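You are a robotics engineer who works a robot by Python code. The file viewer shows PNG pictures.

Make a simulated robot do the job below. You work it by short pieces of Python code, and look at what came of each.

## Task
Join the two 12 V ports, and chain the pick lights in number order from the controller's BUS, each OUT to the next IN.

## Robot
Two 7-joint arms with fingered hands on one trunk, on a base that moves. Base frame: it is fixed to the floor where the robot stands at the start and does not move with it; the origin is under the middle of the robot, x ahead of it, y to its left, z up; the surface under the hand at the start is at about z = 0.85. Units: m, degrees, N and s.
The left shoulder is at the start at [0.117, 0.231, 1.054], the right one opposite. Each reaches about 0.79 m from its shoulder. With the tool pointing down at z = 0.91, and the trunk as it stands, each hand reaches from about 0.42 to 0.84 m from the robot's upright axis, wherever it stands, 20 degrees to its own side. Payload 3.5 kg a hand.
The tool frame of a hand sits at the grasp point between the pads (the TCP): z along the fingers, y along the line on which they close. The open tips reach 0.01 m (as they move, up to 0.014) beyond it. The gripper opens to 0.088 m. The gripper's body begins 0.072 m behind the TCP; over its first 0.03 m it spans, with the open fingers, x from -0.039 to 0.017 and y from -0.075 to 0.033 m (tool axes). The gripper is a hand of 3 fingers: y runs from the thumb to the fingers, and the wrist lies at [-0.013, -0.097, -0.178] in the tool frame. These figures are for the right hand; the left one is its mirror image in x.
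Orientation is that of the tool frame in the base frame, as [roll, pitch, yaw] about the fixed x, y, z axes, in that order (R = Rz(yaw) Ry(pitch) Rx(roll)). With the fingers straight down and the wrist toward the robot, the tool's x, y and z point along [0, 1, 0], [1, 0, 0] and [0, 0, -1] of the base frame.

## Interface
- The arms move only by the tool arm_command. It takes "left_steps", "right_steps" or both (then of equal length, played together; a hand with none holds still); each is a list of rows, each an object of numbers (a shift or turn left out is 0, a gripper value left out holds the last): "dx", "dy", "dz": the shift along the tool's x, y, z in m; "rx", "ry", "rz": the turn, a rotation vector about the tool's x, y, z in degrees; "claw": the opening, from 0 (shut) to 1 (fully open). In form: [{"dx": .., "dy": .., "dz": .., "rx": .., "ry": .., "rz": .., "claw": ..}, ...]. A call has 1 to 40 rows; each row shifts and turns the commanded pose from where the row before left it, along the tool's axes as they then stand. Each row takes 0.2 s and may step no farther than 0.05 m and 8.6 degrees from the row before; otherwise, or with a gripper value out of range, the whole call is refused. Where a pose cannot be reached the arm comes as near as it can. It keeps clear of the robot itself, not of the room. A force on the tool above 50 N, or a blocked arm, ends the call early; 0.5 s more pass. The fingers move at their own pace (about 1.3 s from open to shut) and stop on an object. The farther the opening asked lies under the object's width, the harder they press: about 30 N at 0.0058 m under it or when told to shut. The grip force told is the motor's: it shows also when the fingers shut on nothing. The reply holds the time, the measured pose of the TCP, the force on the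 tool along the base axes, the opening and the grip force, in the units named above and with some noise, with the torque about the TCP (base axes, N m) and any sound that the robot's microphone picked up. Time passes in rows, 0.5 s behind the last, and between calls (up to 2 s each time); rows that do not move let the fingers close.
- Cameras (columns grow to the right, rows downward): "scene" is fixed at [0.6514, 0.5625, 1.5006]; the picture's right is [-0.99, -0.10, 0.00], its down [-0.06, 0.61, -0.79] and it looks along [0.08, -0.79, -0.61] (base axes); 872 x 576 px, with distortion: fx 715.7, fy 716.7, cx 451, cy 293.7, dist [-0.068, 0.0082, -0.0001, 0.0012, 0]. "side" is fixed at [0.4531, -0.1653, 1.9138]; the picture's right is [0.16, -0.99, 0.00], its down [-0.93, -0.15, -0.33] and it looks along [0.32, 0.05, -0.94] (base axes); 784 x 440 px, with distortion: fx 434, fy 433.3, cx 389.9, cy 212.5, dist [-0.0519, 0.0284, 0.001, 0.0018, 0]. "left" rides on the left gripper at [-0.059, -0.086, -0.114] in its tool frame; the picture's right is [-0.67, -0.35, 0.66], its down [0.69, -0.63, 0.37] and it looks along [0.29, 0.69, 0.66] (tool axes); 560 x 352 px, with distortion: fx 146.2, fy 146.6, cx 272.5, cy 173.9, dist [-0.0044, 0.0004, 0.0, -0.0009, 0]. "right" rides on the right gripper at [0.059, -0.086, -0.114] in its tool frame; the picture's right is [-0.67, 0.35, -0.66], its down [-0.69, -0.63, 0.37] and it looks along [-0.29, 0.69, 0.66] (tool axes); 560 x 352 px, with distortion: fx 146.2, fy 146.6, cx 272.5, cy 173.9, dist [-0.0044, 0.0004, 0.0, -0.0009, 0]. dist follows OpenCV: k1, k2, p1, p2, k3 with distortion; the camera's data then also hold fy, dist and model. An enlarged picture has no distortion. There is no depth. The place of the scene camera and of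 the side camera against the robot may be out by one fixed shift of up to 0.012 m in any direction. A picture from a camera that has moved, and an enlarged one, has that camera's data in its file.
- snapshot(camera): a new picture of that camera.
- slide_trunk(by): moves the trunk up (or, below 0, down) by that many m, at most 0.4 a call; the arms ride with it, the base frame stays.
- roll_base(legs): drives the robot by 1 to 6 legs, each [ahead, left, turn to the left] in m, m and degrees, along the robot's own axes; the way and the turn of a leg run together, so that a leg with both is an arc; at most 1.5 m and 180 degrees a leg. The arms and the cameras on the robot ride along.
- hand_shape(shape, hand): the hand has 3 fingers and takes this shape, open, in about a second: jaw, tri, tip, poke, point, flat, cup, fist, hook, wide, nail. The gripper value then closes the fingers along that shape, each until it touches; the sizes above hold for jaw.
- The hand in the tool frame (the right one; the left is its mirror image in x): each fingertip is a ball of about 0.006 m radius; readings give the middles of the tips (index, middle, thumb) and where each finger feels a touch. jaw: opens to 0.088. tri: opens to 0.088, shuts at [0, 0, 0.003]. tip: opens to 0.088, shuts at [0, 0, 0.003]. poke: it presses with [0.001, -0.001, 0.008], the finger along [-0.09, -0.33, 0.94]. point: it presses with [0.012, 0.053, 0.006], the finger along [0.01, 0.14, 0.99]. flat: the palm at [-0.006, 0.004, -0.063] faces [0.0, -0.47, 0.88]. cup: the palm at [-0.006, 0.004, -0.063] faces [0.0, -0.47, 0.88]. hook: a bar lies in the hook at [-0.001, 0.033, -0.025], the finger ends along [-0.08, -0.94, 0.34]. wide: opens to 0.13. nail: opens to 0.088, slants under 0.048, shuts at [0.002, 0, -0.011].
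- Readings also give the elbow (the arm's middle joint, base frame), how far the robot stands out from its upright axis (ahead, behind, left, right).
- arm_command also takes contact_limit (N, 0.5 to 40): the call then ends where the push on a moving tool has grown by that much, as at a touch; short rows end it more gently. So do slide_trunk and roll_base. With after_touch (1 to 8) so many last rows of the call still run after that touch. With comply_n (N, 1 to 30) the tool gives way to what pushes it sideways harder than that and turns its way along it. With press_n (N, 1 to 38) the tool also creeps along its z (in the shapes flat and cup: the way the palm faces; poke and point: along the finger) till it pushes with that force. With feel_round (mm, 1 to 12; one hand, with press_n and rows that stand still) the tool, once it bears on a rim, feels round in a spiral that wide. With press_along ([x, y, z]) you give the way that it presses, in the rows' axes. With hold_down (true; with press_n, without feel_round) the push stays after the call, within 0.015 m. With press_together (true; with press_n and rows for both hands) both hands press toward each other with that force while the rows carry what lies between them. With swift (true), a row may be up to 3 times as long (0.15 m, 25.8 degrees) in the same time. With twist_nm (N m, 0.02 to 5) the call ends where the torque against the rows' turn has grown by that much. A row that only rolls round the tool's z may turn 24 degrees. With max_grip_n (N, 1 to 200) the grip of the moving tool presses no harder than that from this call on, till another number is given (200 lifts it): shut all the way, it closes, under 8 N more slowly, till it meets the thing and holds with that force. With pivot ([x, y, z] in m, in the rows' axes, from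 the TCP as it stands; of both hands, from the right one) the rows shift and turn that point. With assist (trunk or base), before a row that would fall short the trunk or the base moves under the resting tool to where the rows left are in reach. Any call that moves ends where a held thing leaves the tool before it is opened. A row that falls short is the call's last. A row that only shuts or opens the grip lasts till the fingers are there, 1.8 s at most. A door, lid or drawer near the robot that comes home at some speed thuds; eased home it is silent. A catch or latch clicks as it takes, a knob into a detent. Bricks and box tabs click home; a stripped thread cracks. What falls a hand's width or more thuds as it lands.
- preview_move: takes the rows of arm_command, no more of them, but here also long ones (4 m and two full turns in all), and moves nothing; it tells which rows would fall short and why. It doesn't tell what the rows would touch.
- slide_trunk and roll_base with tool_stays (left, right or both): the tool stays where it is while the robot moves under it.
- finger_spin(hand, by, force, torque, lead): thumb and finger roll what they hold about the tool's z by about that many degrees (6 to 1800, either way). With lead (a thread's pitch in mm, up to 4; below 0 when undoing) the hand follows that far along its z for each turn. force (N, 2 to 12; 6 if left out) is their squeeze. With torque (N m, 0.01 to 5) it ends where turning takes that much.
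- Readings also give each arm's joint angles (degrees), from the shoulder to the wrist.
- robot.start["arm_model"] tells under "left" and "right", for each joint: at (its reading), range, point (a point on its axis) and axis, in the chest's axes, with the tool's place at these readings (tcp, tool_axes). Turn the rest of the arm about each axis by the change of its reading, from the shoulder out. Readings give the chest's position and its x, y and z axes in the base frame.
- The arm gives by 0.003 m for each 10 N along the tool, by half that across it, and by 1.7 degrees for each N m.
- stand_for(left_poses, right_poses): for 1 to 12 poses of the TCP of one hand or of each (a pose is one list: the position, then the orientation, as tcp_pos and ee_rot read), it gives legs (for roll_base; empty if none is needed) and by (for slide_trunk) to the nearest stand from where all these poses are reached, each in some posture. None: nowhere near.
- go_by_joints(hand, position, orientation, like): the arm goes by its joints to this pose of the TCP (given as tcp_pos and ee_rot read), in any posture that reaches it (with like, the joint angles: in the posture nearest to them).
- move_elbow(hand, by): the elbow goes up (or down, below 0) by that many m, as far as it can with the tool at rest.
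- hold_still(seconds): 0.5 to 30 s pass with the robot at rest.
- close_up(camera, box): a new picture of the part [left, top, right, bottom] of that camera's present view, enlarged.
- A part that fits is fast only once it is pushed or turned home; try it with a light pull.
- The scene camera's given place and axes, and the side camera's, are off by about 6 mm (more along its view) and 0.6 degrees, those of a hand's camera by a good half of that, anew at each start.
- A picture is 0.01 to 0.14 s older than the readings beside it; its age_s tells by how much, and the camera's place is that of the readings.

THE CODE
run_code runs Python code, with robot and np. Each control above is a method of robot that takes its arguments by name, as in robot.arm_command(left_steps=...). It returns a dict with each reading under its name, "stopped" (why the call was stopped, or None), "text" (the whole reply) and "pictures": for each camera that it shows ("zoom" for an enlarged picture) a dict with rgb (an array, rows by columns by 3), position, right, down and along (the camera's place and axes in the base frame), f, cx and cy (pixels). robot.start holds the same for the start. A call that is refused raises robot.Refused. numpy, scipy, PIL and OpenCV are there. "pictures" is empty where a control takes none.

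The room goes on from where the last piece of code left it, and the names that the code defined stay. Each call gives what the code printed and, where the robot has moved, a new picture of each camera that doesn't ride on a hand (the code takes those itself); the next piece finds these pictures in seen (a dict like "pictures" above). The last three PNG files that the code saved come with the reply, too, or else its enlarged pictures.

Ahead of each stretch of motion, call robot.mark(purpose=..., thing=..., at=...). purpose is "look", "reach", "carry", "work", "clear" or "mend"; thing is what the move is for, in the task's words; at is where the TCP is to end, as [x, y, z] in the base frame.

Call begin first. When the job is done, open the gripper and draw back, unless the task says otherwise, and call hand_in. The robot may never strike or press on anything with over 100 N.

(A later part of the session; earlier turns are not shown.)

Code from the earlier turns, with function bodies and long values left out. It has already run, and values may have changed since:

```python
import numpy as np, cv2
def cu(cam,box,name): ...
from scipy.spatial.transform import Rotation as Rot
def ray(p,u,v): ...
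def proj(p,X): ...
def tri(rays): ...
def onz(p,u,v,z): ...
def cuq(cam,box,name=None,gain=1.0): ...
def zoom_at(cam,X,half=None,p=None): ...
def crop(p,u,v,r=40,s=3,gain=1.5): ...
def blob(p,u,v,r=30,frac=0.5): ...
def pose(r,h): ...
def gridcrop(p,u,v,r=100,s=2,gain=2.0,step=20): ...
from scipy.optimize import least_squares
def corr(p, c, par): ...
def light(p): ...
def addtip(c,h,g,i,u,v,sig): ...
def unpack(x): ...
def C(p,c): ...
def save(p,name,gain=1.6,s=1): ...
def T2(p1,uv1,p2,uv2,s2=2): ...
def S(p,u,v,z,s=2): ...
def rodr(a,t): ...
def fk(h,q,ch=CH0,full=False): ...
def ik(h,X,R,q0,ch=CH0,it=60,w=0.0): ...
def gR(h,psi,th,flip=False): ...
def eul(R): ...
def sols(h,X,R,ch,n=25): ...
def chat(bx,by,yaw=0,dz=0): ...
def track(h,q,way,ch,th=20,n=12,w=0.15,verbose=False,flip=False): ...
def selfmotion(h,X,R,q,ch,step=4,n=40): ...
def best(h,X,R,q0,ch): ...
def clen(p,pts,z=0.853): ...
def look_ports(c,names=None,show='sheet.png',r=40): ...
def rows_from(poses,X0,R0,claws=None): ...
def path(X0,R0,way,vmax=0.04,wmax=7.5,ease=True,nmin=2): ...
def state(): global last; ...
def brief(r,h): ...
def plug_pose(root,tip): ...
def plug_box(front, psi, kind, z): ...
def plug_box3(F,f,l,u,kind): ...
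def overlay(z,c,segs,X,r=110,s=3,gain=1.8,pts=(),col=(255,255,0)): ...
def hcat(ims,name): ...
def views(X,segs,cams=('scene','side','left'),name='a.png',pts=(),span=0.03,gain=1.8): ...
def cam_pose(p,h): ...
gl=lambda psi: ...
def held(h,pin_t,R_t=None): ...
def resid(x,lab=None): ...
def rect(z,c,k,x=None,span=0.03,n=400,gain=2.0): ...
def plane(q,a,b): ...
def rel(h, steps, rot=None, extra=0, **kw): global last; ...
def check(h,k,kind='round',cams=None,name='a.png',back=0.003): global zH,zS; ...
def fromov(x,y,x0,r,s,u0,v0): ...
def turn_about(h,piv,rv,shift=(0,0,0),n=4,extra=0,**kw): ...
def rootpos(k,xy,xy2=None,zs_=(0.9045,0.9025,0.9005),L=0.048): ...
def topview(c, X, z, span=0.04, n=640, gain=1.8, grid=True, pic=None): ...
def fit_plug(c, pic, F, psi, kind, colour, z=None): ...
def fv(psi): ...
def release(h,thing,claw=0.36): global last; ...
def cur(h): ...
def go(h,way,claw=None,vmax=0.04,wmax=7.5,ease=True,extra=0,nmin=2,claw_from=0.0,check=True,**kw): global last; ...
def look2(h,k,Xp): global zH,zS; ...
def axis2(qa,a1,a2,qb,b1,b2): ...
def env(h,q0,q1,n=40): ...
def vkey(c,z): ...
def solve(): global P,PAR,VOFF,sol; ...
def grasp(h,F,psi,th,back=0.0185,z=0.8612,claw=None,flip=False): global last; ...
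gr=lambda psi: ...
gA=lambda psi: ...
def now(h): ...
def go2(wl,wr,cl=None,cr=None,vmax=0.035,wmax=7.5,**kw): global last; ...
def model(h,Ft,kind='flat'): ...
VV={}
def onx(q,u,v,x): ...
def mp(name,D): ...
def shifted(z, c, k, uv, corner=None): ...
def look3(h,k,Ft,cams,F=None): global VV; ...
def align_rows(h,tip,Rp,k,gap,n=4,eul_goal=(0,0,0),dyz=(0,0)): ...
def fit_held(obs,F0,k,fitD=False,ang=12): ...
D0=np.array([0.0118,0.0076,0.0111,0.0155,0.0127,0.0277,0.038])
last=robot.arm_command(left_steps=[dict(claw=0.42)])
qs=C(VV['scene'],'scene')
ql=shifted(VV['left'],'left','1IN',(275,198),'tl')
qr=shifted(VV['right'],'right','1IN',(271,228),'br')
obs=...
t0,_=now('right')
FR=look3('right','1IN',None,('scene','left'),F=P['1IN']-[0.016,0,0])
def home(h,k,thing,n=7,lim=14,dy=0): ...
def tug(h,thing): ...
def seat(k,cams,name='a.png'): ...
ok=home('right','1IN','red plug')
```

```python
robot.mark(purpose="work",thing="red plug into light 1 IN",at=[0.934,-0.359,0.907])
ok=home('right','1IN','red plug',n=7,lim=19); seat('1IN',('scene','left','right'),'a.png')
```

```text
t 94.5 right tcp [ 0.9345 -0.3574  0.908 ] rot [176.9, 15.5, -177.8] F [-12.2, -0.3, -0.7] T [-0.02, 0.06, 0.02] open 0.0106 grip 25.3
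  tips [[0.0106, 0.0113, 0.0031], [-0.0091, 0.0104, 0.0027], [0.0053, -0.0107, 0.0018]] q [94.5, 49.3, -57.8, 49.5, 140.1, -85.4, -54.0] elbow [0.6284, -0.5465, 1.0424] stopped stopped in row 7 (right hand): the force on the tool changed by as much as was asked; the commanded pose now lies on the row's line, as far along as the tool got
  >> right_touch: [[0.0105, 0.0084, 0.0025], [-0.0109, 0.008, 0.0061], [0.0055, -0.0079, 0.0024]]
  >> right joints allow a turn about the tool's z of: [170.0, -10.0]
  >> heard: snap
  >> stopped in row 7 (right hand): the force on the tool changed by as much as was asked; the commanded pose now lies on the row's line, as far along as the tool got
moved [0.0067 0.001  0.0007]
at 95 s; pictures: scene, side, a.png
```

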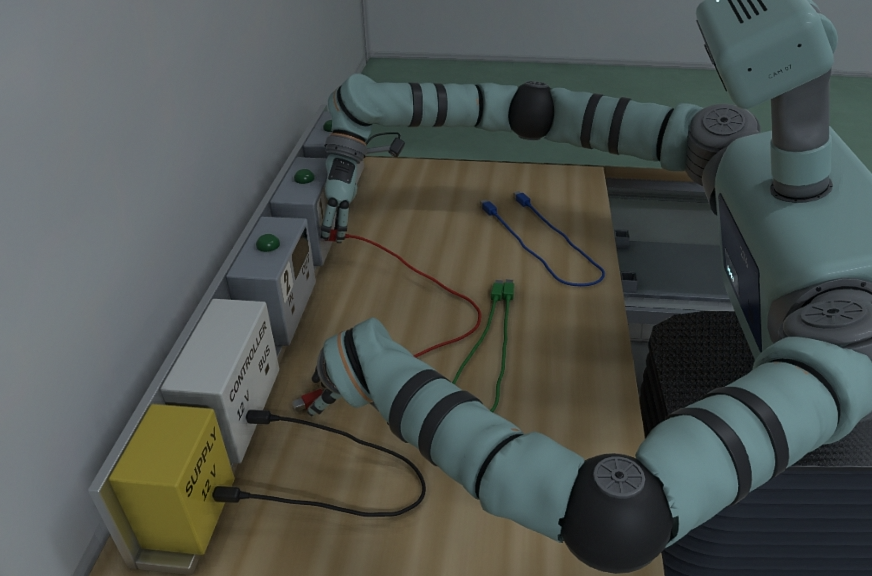

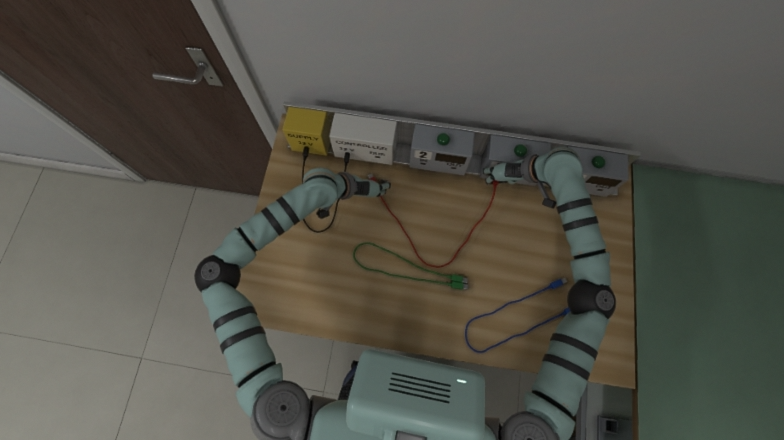

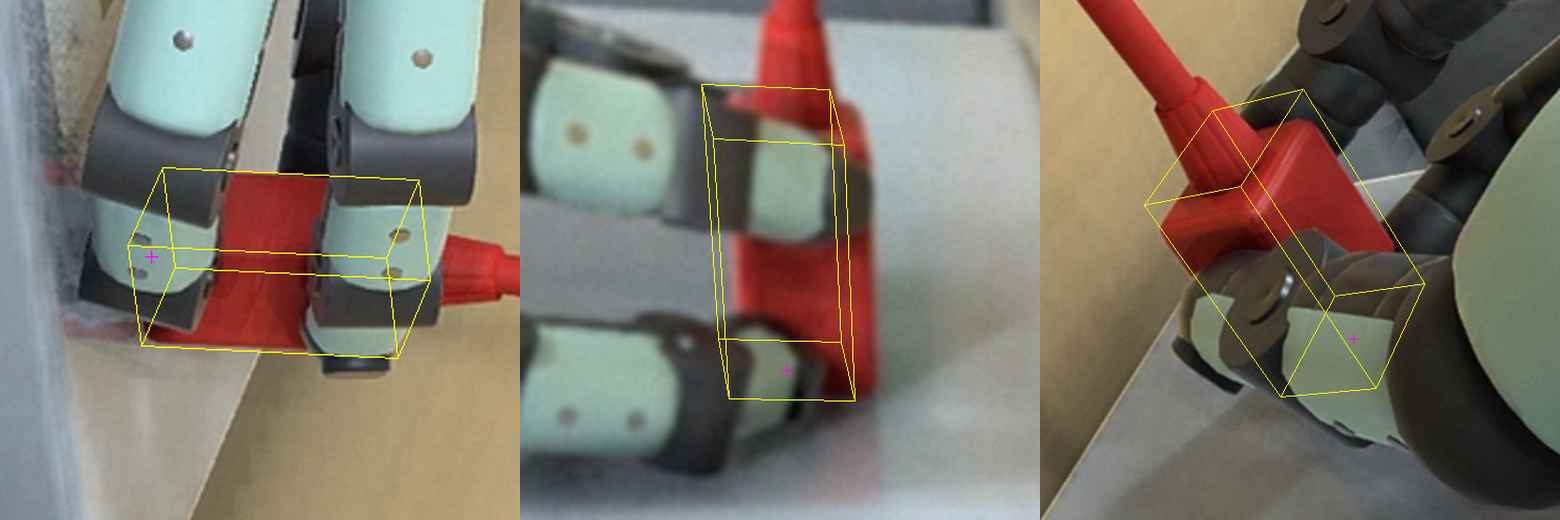

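```python
tug('right','the red plug in light 1 IN'); seat('1IN',('scene','left','right'),'a.png')
X=np.array([0.892,-0.044,0.857])
zs=views(X,[],cams=('right','left','scene'),span=0.04,name='c.png')
```

```text
t 95.6 right tcp [ 0.9331 -0.3596  0.9069] rot [176.9, 15.8, -178.0] F [3.8, -1.7, 1.4] T [-0.02, -0.04, -0.03] open 0.0104 grip 25.3
  tips [[0.0072, 0.0117, 0.0025], [-0.01, 0.0111, 0.0023], [0.0031, -0.011, 0.0019]] q [93.6, 51.1, -57.7, 53.5, 139.2, -83.7, -52.7] elbow [0.6266, -0.556, 1.0402] stopped None
  >> left_mean force: [-0.25, -0.42, 0.05]
  >> right_mean force: [3.14, -1.32, 0.82]
  >> right_touch: [[0.0085, 0.0092, 0.0035], [-0.0119, 0.0071, 0.0034], [0.0026, -0.008, 0.0014]]
  >> right joints allow a turn about the tool's z of: [170.0, -20.0]
at 96 s; pictures: scene, side, a.png, c.png
```

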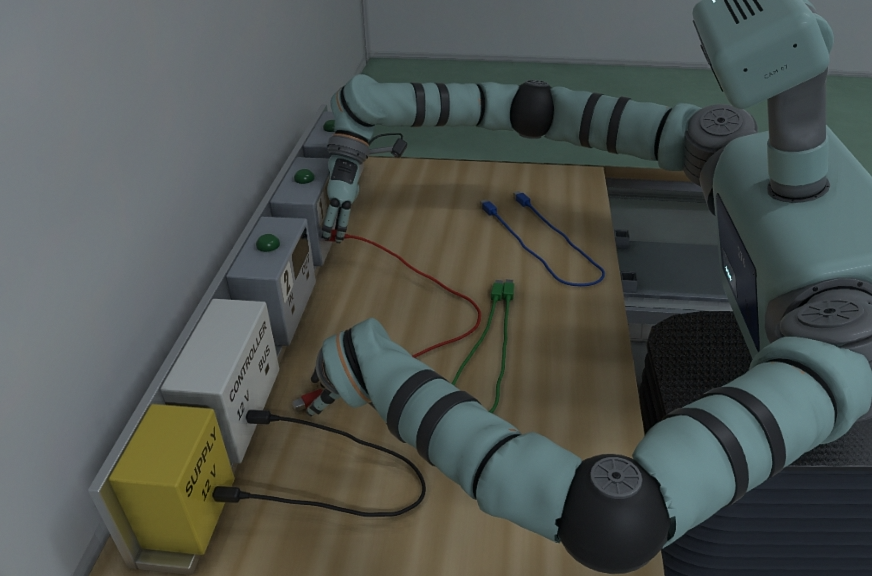

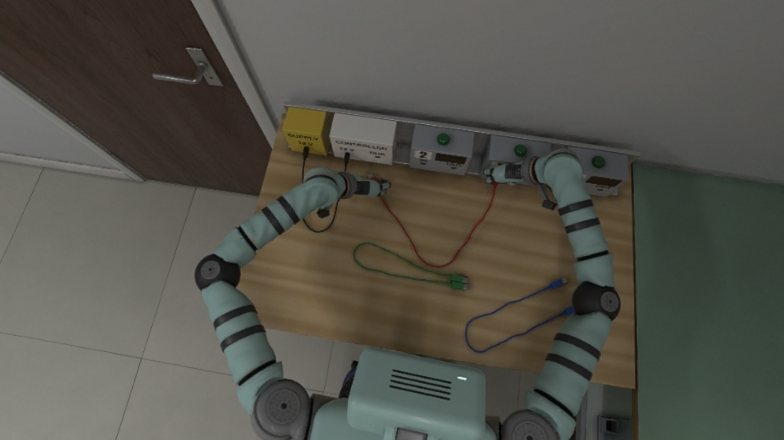

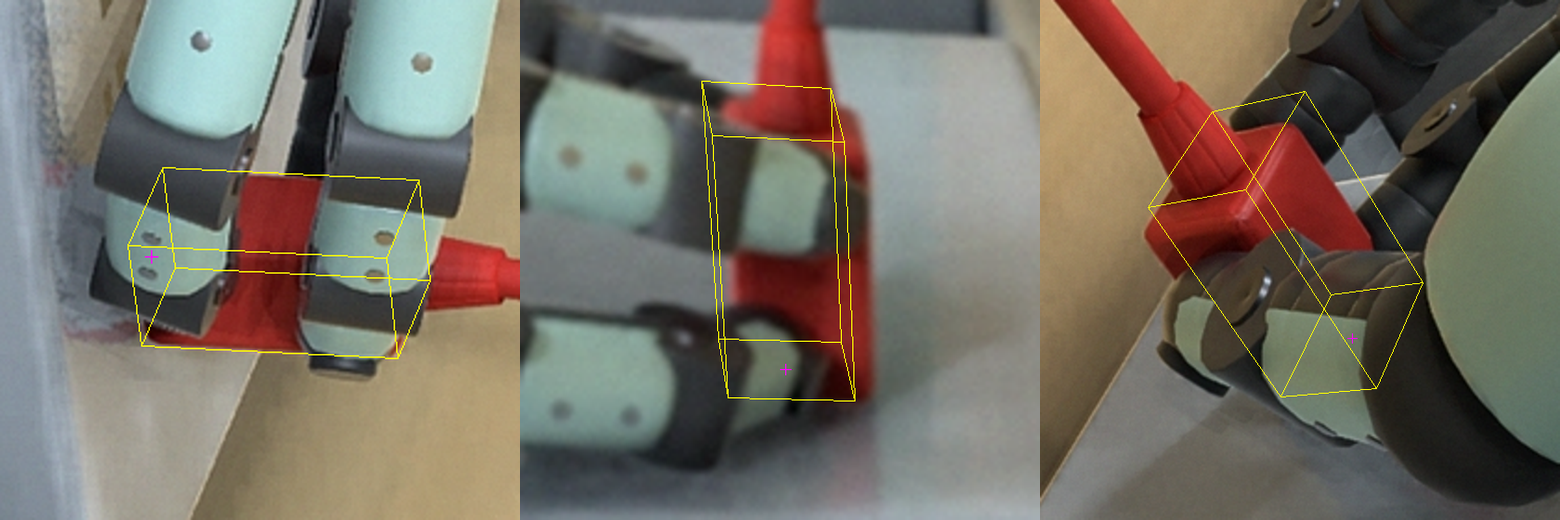

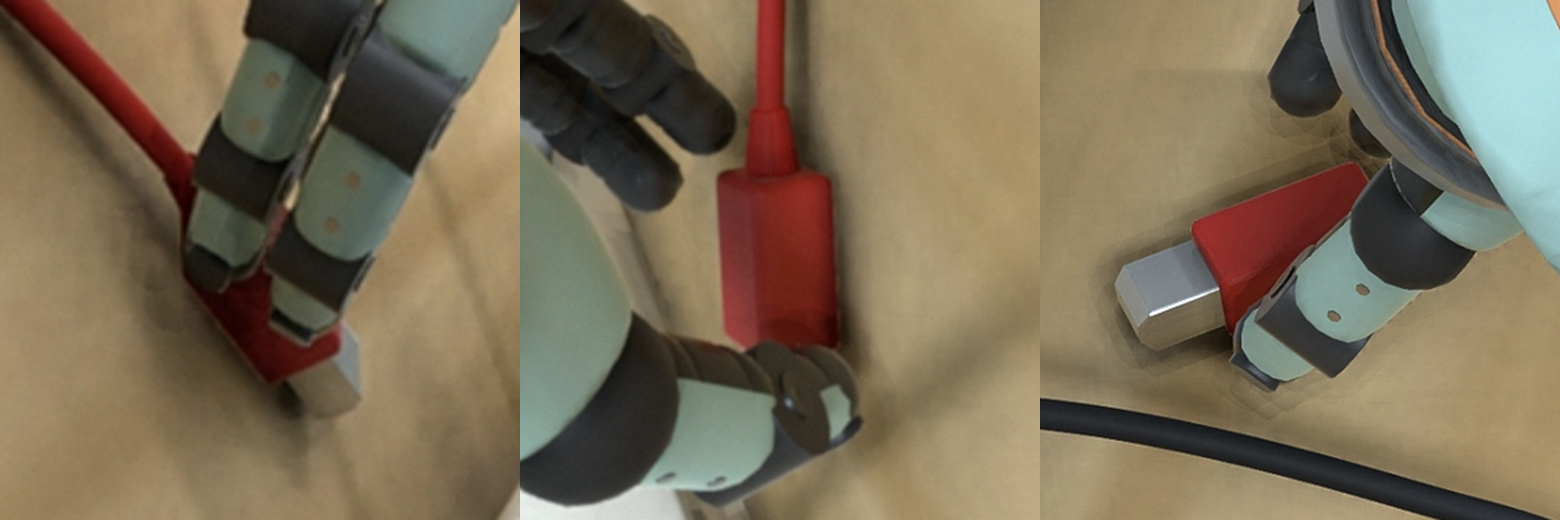

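```python
release('right',"red plug in light 1 IN")
X=np.array([0.885,-0.044,0.857])
zs=views(X,[],cams=('left','scene'),span=0.04,name='c.png')
Fa,pa=fit_plug('left',zs['left'],[0.897,-0.038],28,'flat','red'); Fb,pb=fit_plug('scene',zs['scene'],Fa,pa,'flat','red'); print(Fa,pa,Fb,pb)
hcat([overlay(zs['left'],'left',plug_box(Fa,pa,'flat',Fa[2]),Fa-0.01*fv(pa),130,2),overlay(zs['scene'],'scene',plug_box(Fb,pb,'flat',Fb[2]),Fb-0.01*fv(pb),130,2)],'c.png')
im,picg,_=topview('side',[0.675,-0.28],0.8629,span=0.06,n=720); im.save('a.png')
```

```text
t 97.4 right tcp [ 0.9312 -0.358   0.9073] rot [176.9, 15.6, -178.0] F [1.0, -0.2, 0.0] T [0.02, 0.03, -0.02] open 0.0318 grip 0.1
  tips [[0.0055, 0.0215, 0.0033], [-0.0094, 0.0212, 0.0028], [0.0005, -0.0231, 0.001]] q [93.6, 51.0, -57.7, 53.3, 139.4, -83.9, -52.7] elbow [0.6237, -0.5564, 1.0452] stopped None
  >> left_mean force: [-0.13, -0.23, 0.07]
  >> right_mean force: [1.21, -0.15, 0.52]
  >> right joints allow a turn about the tool's z of: [170.0, -20.0]
[ 0.905  -0.0373  0.8565] 35.344848695910926 [ 0.905  -0.0389  0.8565] 34.64300415224442
at 97 s; pictures: scene, side, c.png, a.png
```

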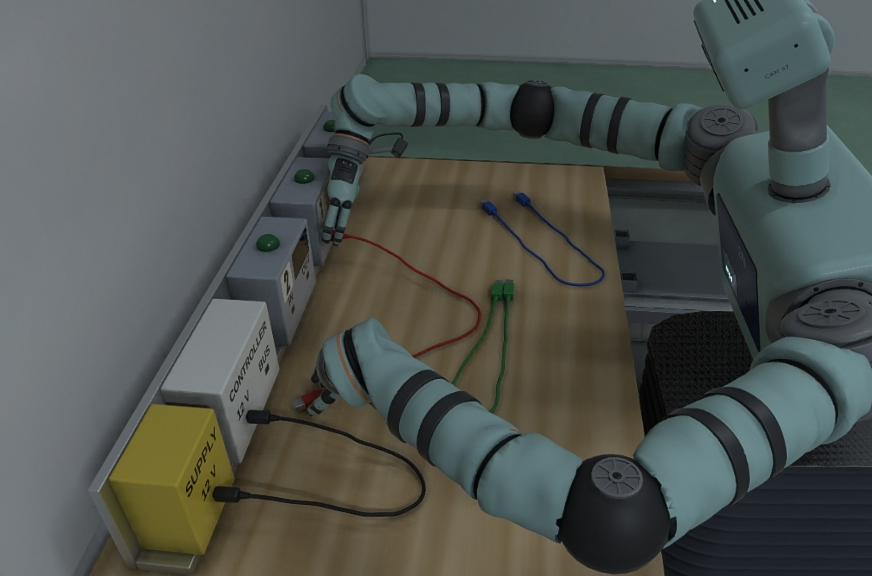

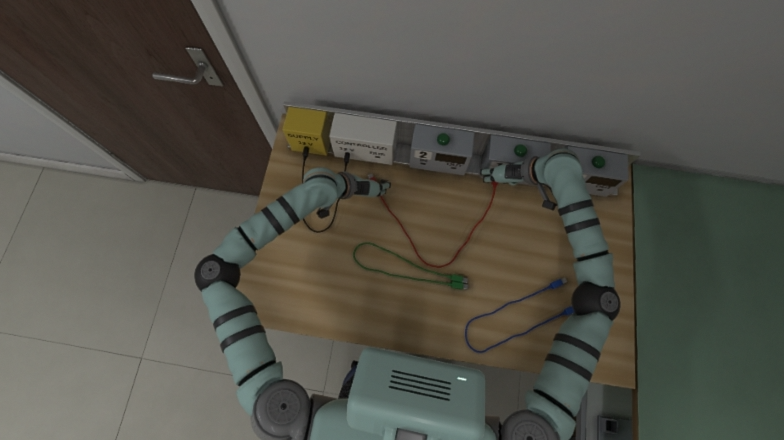

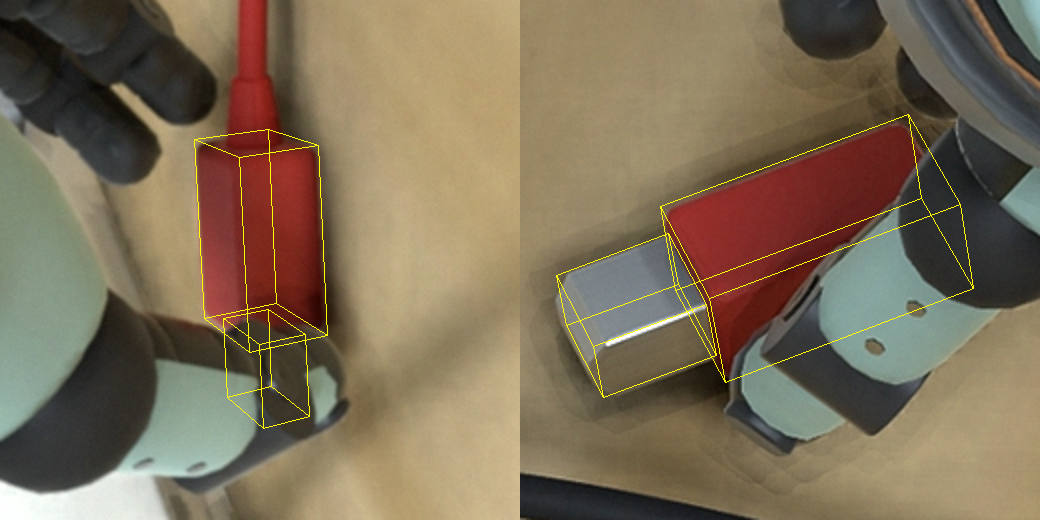

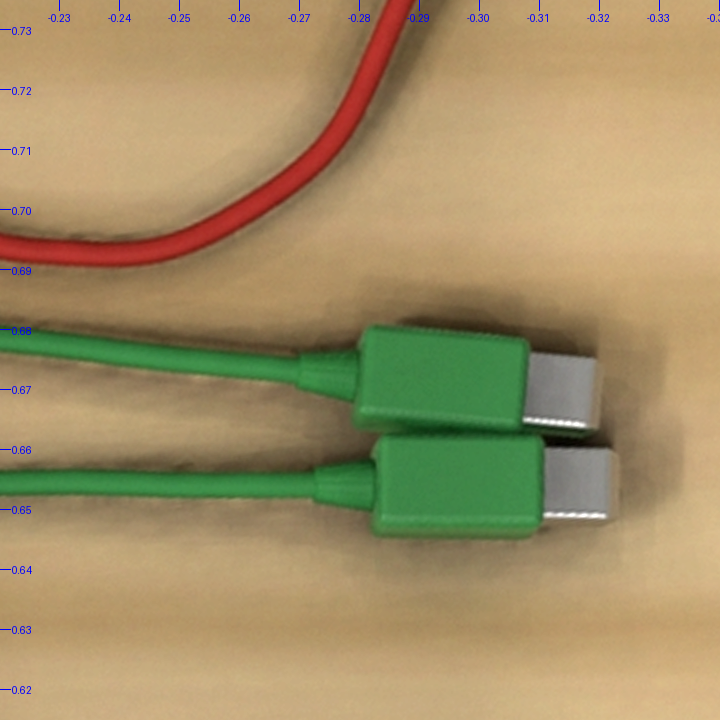

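```python
TA=12
Fr1=np.array([0.905,-0.0384,0.8565]); psr1=34.9
G=Fr1-0.019*fv(psr1); G[2]=0.8612
tl,Rl=now('left'); tr,Rr=now('right')
Gg=np.array([0.684,-0.297,0.905])
robot.mark(purpose="mend",thing="red cable, new grip on the second plug",at=[float(v) for v in G])
go2([(tl+[0,0,0.014],gR('left',6,30)),(G+[0,0,0.024],gA(psr1))],
    [(tr+[-0.014,0,0.035],gR('right',0,15)),([0.85,-0.345,0.975],gr(-22)),([0.72,-0.305,0.95],gr(-78)),(Gg,gr(-90))],cl=0.31,cr=None,vmax=0.04)
zs=views(Fr1-0.01*fv(psr1),plug_box(Fr1,psr1,'flat',Fr1[2]),cams=('scene','left','right'))
seat('1IN',('scene','side','right'),'b.png')
```

```text
15 rows
t 100.9 left tcp [ 0.8894 -0.0493  0.8859] rot [-179.9, -12.2, 34.7] F [0.0, -0.7, 0.7] T [-0.03, 0.02, 0.03] open 0.0284 grip 0.1
  tips [[-0.0049, 0.0191, 0.0035], [0.0092, 0.0196, 0.0027], [-0.0006, -0.0201, 0.0024]] q [104.2, 57.4, -82.8, 80.9, 111.0, -53.3, -1.6] elbow [0.5814, 0.1864, 1.0899] stopped None
  >> left joints allow a turn about the tool's z of: [60.0, -150.0]
  >> right joints allow a turn about the tool's z of: [70.0, -140.0]
t 100.9 right tcp [ 0.6832 -0.2972  0.9046] rot [179.7, 12.1, 89.9] F [0.0, -0.1, -0.4] T [0.03, -0.01, -0.01] open 0.0319 grip 0.1
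  tips [[0.0055, 0.0215, 0.0033], [-0.0094, 0.0212, 0.0028], [0.0005, -0.0231, 0.001]] q [128.0, 56.5, -97.5, 133.2, 103.7, -105.0, 137.2] elbow [0.5966, -0.5396, 1.1869] stopped None
  >> left joints allow a turn about the tool's z of: [60.0, -150.0]
  >> right joints allow a turn about the tool's z of: [70.0, -140.0]
at 101 s; pictures: scene, side, a.png, b.png
```

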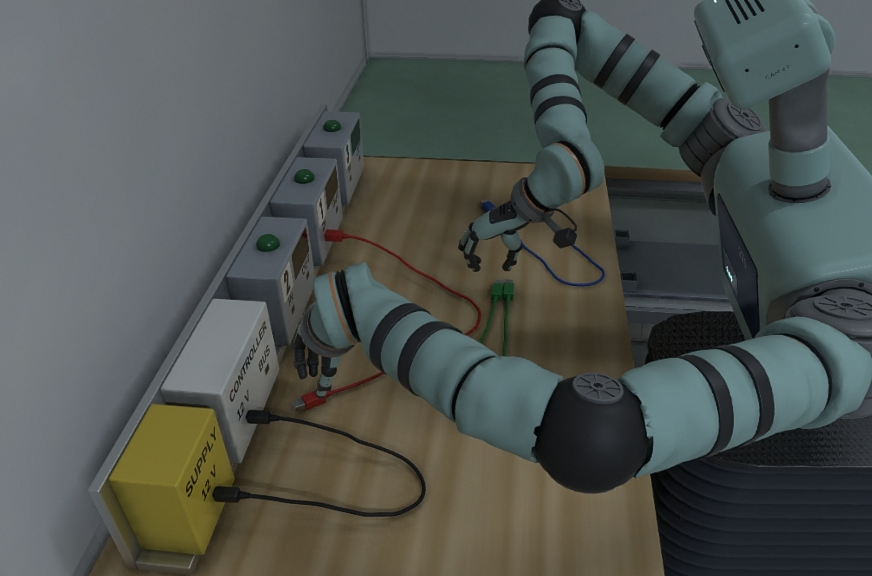

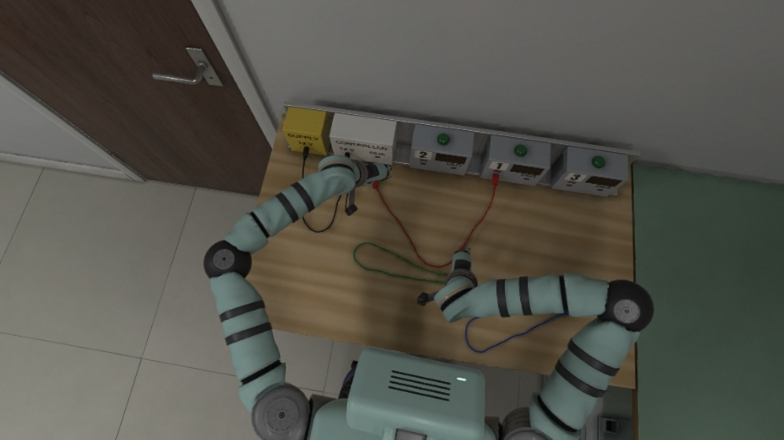

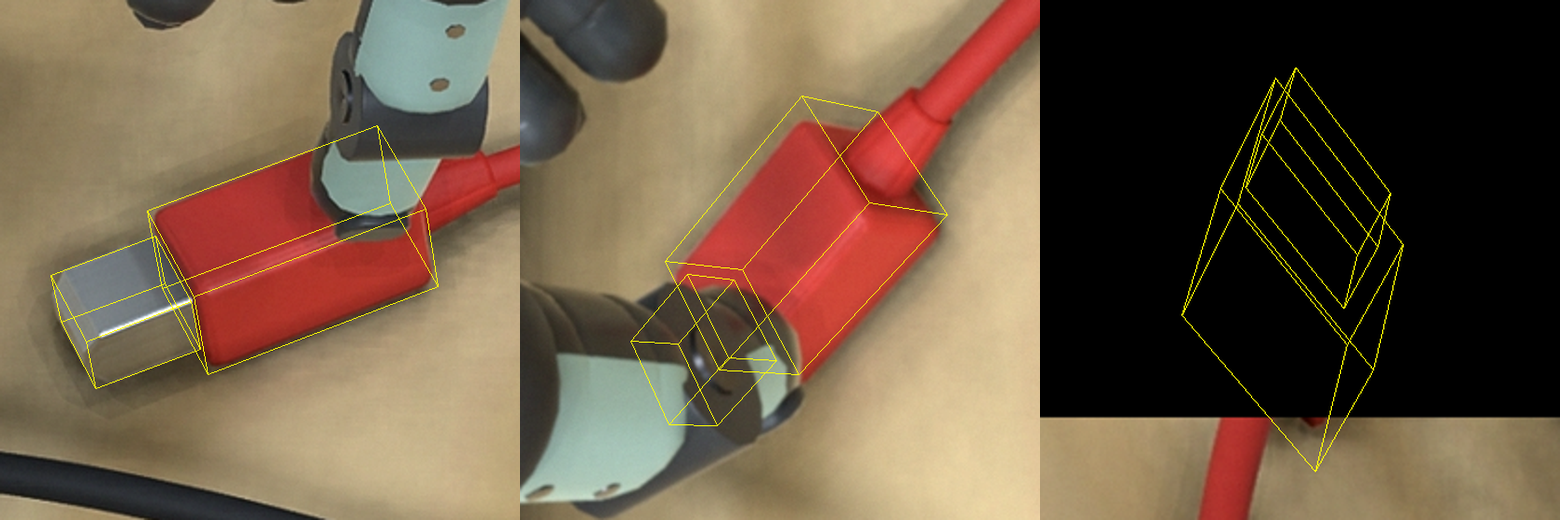

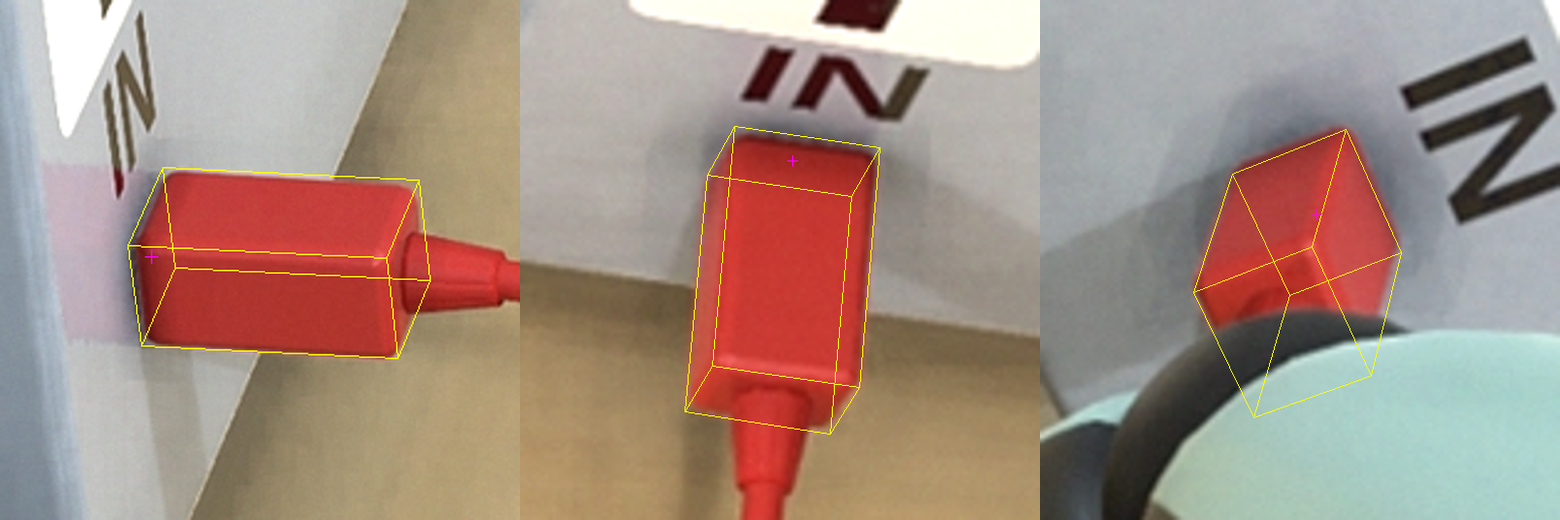

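```python
import re
def contacts(h,F,psi):
    t,R=now(h); Rp=Rot.from_euler('z',psi,degrees=True).as_matrix()
    print('tips in plug frame mm',(((np.array(last[h+'_fingertips'])@R.T+t)-F)@Rp*1000).round(1).tolist())
    m=re.search(h+r'_touch: (.*)',last['text'])
    if m:
        T=[eval(s) for s in re.findall(r'\[[-0-9., e]+\]',m.group(1))]; print('touch',(((np.array(T)@R.T+t)-F)@Rp*1000).round(1).tolist())
grasp('left',Fr1,psr1,TA,back=0.019,z=0.8610)
contacts('left',Fr1,psr1)
zs=views(Fr1-0.01*fv(psr1),plug_box(Fr1,psr1,'flat',Fr1[2]),cams=('scene','left'))
```

```text
4 rows; aim [ 0.8894 -0.0493  0.861 ] [180.  -12.   34.9]
t 102.3 left tcp [ 0.8892 -0.0496  0.8619] rot [179.9, -11.9, 35.0] F [0.3, -0.1, 2.3] T [-0.03, 0.01, 0.0] open 0.0284 grip 0.0
  tips [[-0.0049, 0.0191, 0.0035], [0.0092, 0.0196, 0.0027], [-0.0006, -0.0201, 0.0024]] q [101.5, 56.6, -83.1, 80.9, 108.1, -50.3, -1.7] elbow [0.5794, 0.1891, 1.0764] stopped None
  >> left_touch: [[-0.0083, 0.0201, 0.0098], -, -]
  >> left joints allow a turn about the tool's z of: [60.0, -150.0]
t 103.6 left tcp [ 0.888  -0.0501  0.8619] rot [179.8, -11.9, 35.1] F [0.5, 0.3, 3.3] T [-0.08, -0.03, 0.03] open 0.0126 grip 24.8
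  tips [[-0.0046, 0.0121, 0.0023], [0.0091, 0.0114, 0.0033], [0.0003, -0.0122, 0.0011]] q [101.5, 56.5, -83.0, 80.9, 108.1, -50.2, -1.7] elbow [0.5812, 0.1825, 1.0773] stopped None
  >> left_mean force: [0.98, -0.7, 3.33]
  >> left_touch: [[-0.0074, 0.0106, 0.0066], [0.009, 0.007, 0.0028], [0.0004, -0.0083, 0.0023]]
  >> right_mean force: [-0.08, -0.18, 0.0]
  >> left joints allow a turn about the tool's z of: [60.0, -150.0]
tips in plug frame mm [[-24.4, -13.0, 2.0], [-10.8, -12.2, 3.8], [-19.9, 11.3, 4.1]]
touch [[-26.2, -11.5, -2.8], [-11.0, -7.8, 4.3], [-19.5, 7.4, 2.9]]
at 104 s; pictures: scene, side, a.png
```

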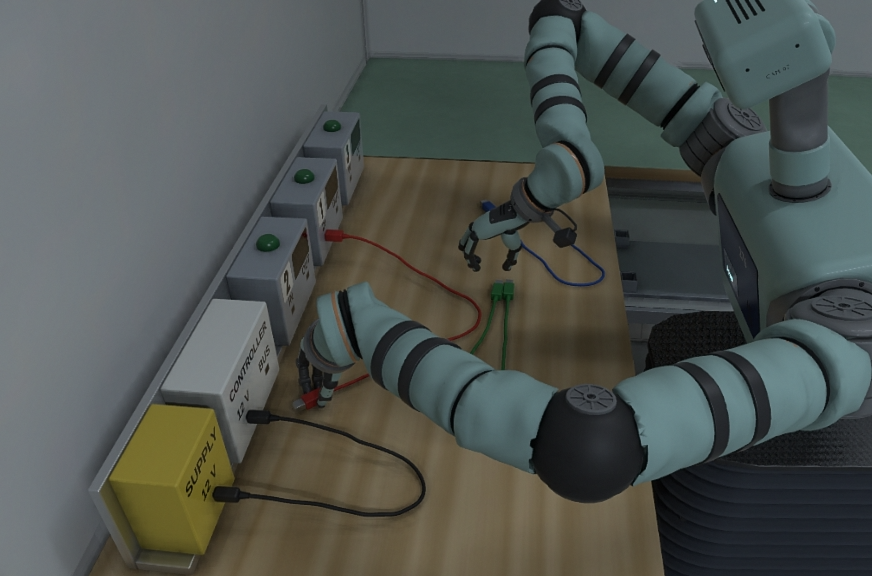

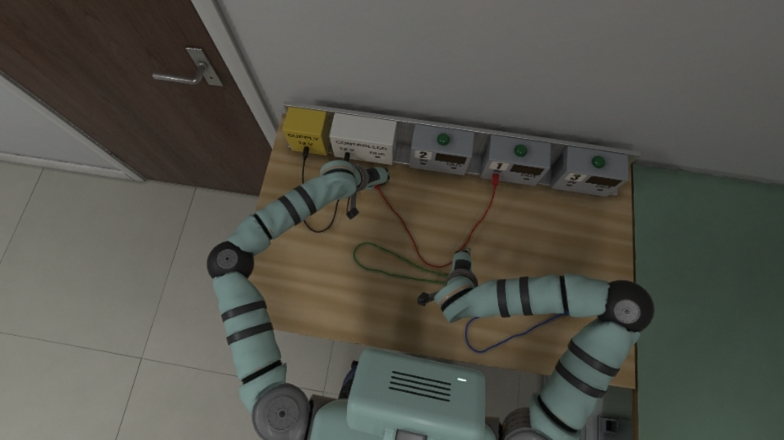

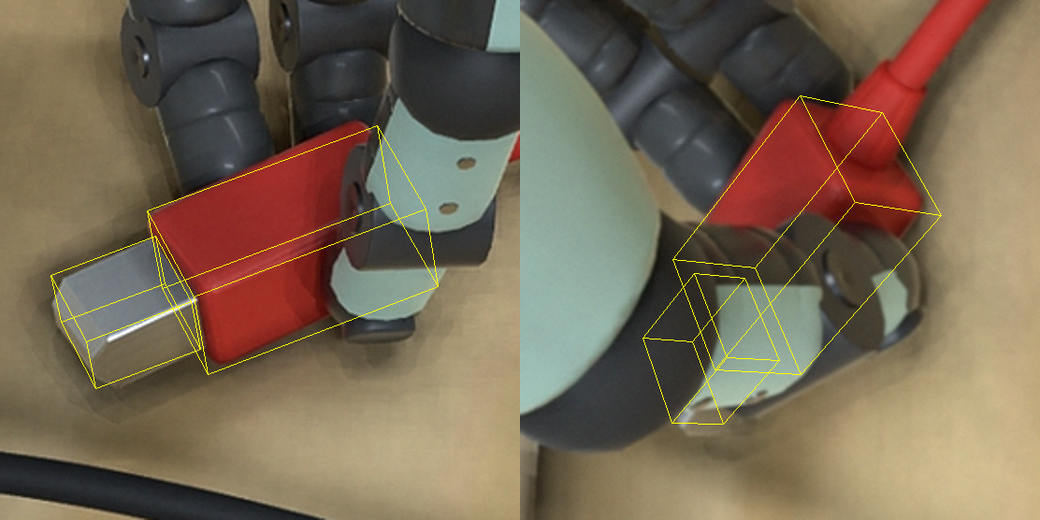

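```python
tl,Rl=now('left'); Fl_t=Rl.T@(Fr1-tl); print(Fl_t)
preL=P['BUS']+[-0.0125-0.013,0,0]-gA(0)@Fl_t
robot.mark(purpose="carry",thing="red cable to the controller's BUS",at=[float(v) for v in preL])
go('left',[(tl+[-0.001,0,0.02],gA(30)),([0.889,preL[1],0.903],gA(4)),(preL,gA(0))],vmax=0.015)
FL=look3('left','BUS',Fl_t,('scene','right'))
```

```text
[ 0.0189 -0.0008  0.0092]
8 rows; aim [ 0.902  -0.0485  0.9078] [180. -12.   0.]
t 105.5 left tcp [ 0.9018 -0.049   0.9067] rot [179.8, -11.6, -0.1] F [-0.1, 0.3, 0.1] T [-0.02, -0.01, -0.02] open 0.0106 grip 17.6
  tips [[-0.0071, 0.0116, 0.0031], [0.008, 0.0109, 0.0028], [-0.0004, -0.0125, 0.0025]] q [99.5, 46.4, -66.1, 53.0, 142.7, -84.5, -48.3] elbow [0.6024, 0.1463, 1.0608] stopped None
  >> left_touch: [[-0.0071, 0.0077, 0.0035], [0.0074, 0.008, 0.0038], [0.0001, -0.0076, 0.0017]]
  >> left joints allow a turn about the tool's z of: [20.0, -190.0]
scene px/mm 4.86 port [[387.1841 311.7745]]
right px/mm 3.91 port [[ 309.6168 -162.4925]]
left [[221.307  235.5474]]
at 106 s; pictures: scene, side, a.png, b.png
```

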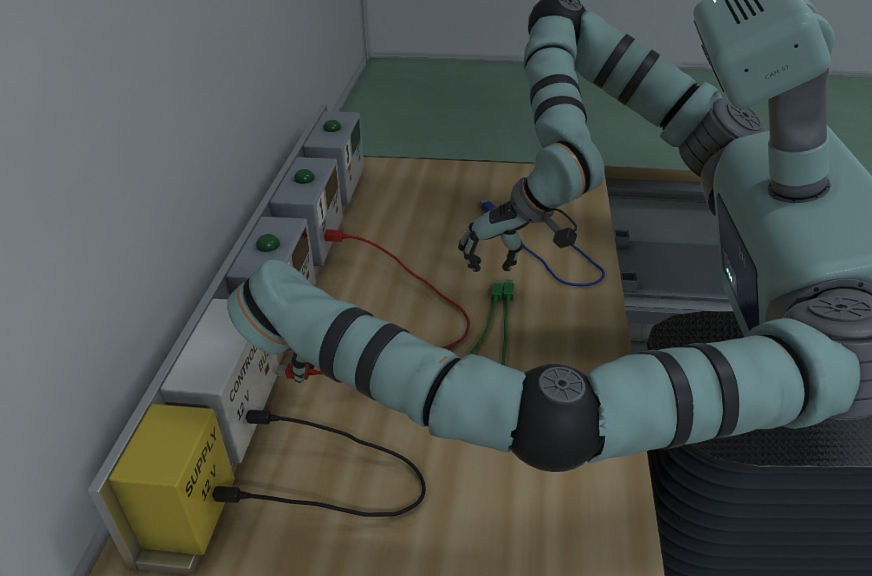

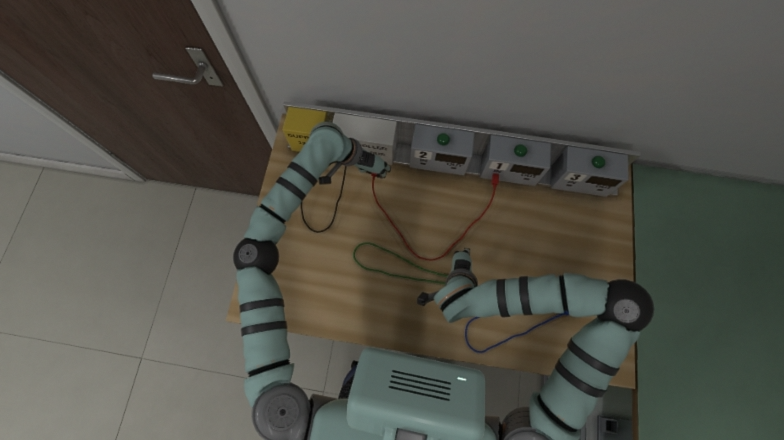

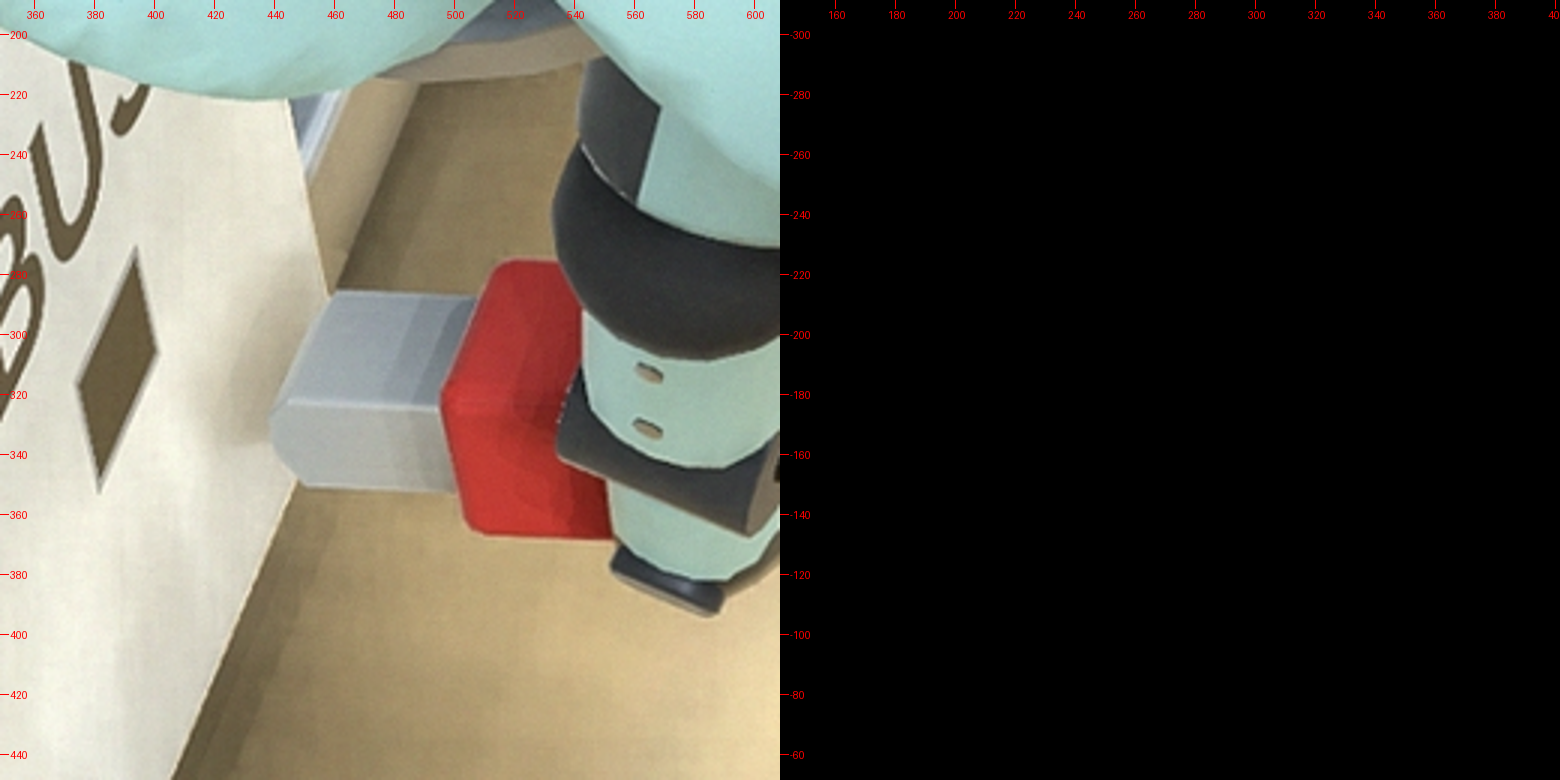

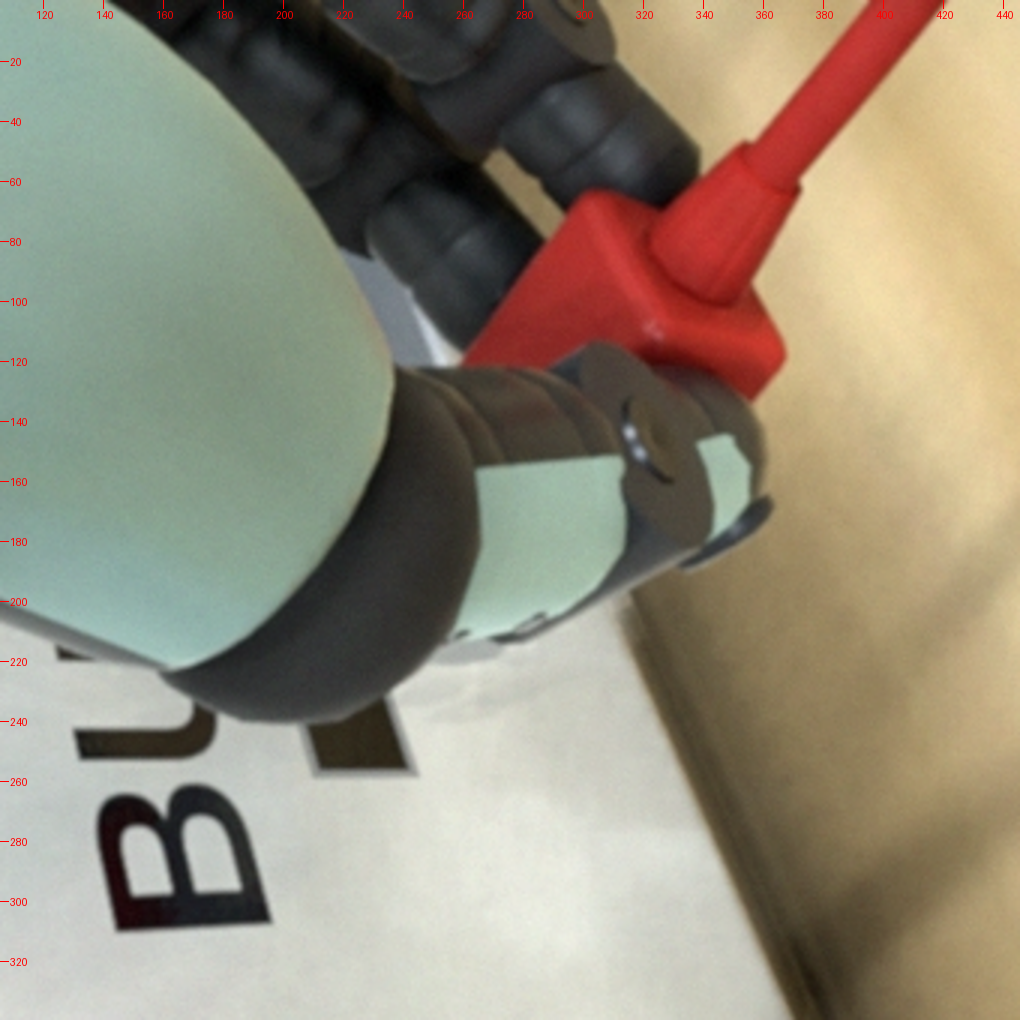

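```python
qs=C(VV['scene'],'scene'); ql=shifted(VV['left'],'left','BUS',(241,256),'bl')
obs=[(qs,.0003,{'ctl':(444,322.5),'ctr':(460,286),'cbl':(449,350.5),'ftl':(498,323),'ftr':(516,277),'fbl':(505,365)}),
     (ql,.0005,{'rtr':(301,65),'rtl':(323,109),'rbl':(367,118),'root':(362,55)})]
Fh,Rh,tipL,D=fit_held(obs,FL,'BUS')
tl,Rl=now('left'); print('tips in plug frame',((np.array(last['left_fingertips'])@Rl.T+tl-Fh)@Rh*1000).round(1))
```

```text
left shift mm [-0.   0.8 -0.6]
roll,pitch(down),yaw [ 3.5 -0.   1.9] +- [1.8 1.2 1.3] port - tip end mm [15.2 -4.6 -3.9] +- [0.9 2.  2. ] chi2 4.5 17
[ 0.4  0.1 -0.1  0.1  0.4  0.2 -0.6 -0.7 -0.5 -0.4 -0.4  0.2 -0.2 -0.9  0.6  0.5  0.4  0.6  0.1 -0.4]
tips in plug frame [[-24.9 -16.5  -3. ]
 [-10.2 -16.1   0.3]
 [-17.6   7.4  -2.6]]
at 106 s; pictures: none, as the robot has not moved
```

```python
def fit_held(obs,F0,k,ang=8,hand=None,hts=None):
    if hand:
        t,R_=now(hand); T=np.array(last[hand+'_fingertips'])@R_.T+t; mid=(T[0]*0.65+T[1]*0.35+T[2])/2
    def res(x):
        R=Rot.from_euler('xyz',x[3:6],degrees=True).as_matrix(); D=D0+x[6:]; r=list(x[6:]/0.0002)+list(x[3:6]/ang)
        for q,sg,pp in obs:
            for nm,uv in pp.items():
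                X=x[:3]+R@mp(nm,D); d=(X-q['position'])@q['along']
                r+=list((proj(q,X)[0]-uv)*d/q['f']/(sg*(1 if nm[0]=='c' else 1.5)))
        if hand:
            m=(mid-x[:3])@R; r+=[m[1]/0.0008,(m[2]-0.0025)/0.0012]
        return np.array(r)
    s=least_squares(res,np.r_[F0,0,0,0,np.zeros(7)],x_scale=np.r_[[.001]*3,[1]*3,[.001]*7]); x=s.x
    sd=np.sqrt(np.diag(np.linalg.inv(s.jac.T@s.jac)))
    R=Rot.from_euler('xyz',x[3:6],degrees=True).as_matrix(); tip=x[:3]+R@[0.0125,0,0]
    print('roll,pitch(down),yaw',x[3:6].round(1),'+-',sd[3:6].round(1),'port - tip end mm',((P[k]-tip)*1000).round(1),'+-',(sd[:3]*1000).round(1),'chi2',round(2*s.cost,1),len(s.fun)-13)
    print(s.fun[10:].round(1))
    if hand: print('tips in plug frame',((T-x[:3])@R*1000).round(1).tolist())
    return x[:3],R,tip,D0+x[6:]
Fh,Rh,tipL,D=fit_held(obs,FL,'BUS',hand='left')
z=zoom_at('side',Fh); u,v=proj(C(z,'side'),Fh)[0]
overlay(z,'side',plug_box3(Fh,*Rh.T,'flat'),Fh-[0.01,0,0],130,3,2.0,pts=[P['BUS']]).save('a.png')
```

```text
roll,pitch(down),yaw [2.7 1.1 0. ] +- [1.7 1.1 1.1] port - tip end mm [13.1  0.3  0.9] +- [0.4 0.8 0.8] chi2 10.4 19
[-0.1  0.2  0.5  0.   0.5  0.  -1.6 -0.4 -0.6 -0.2 -0.8  0.3  0.5 -1.6  0.9 -0.1  0.3 -0.5  0.1 -0.6 -0.5 -0.8]
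tips in plug frame [[-26.5, -12.6, 0.5], [-11.8, -11.8, 4.1], [-20.0, 11.5, 1.4]]
at 106 s; pictures: a.png
```

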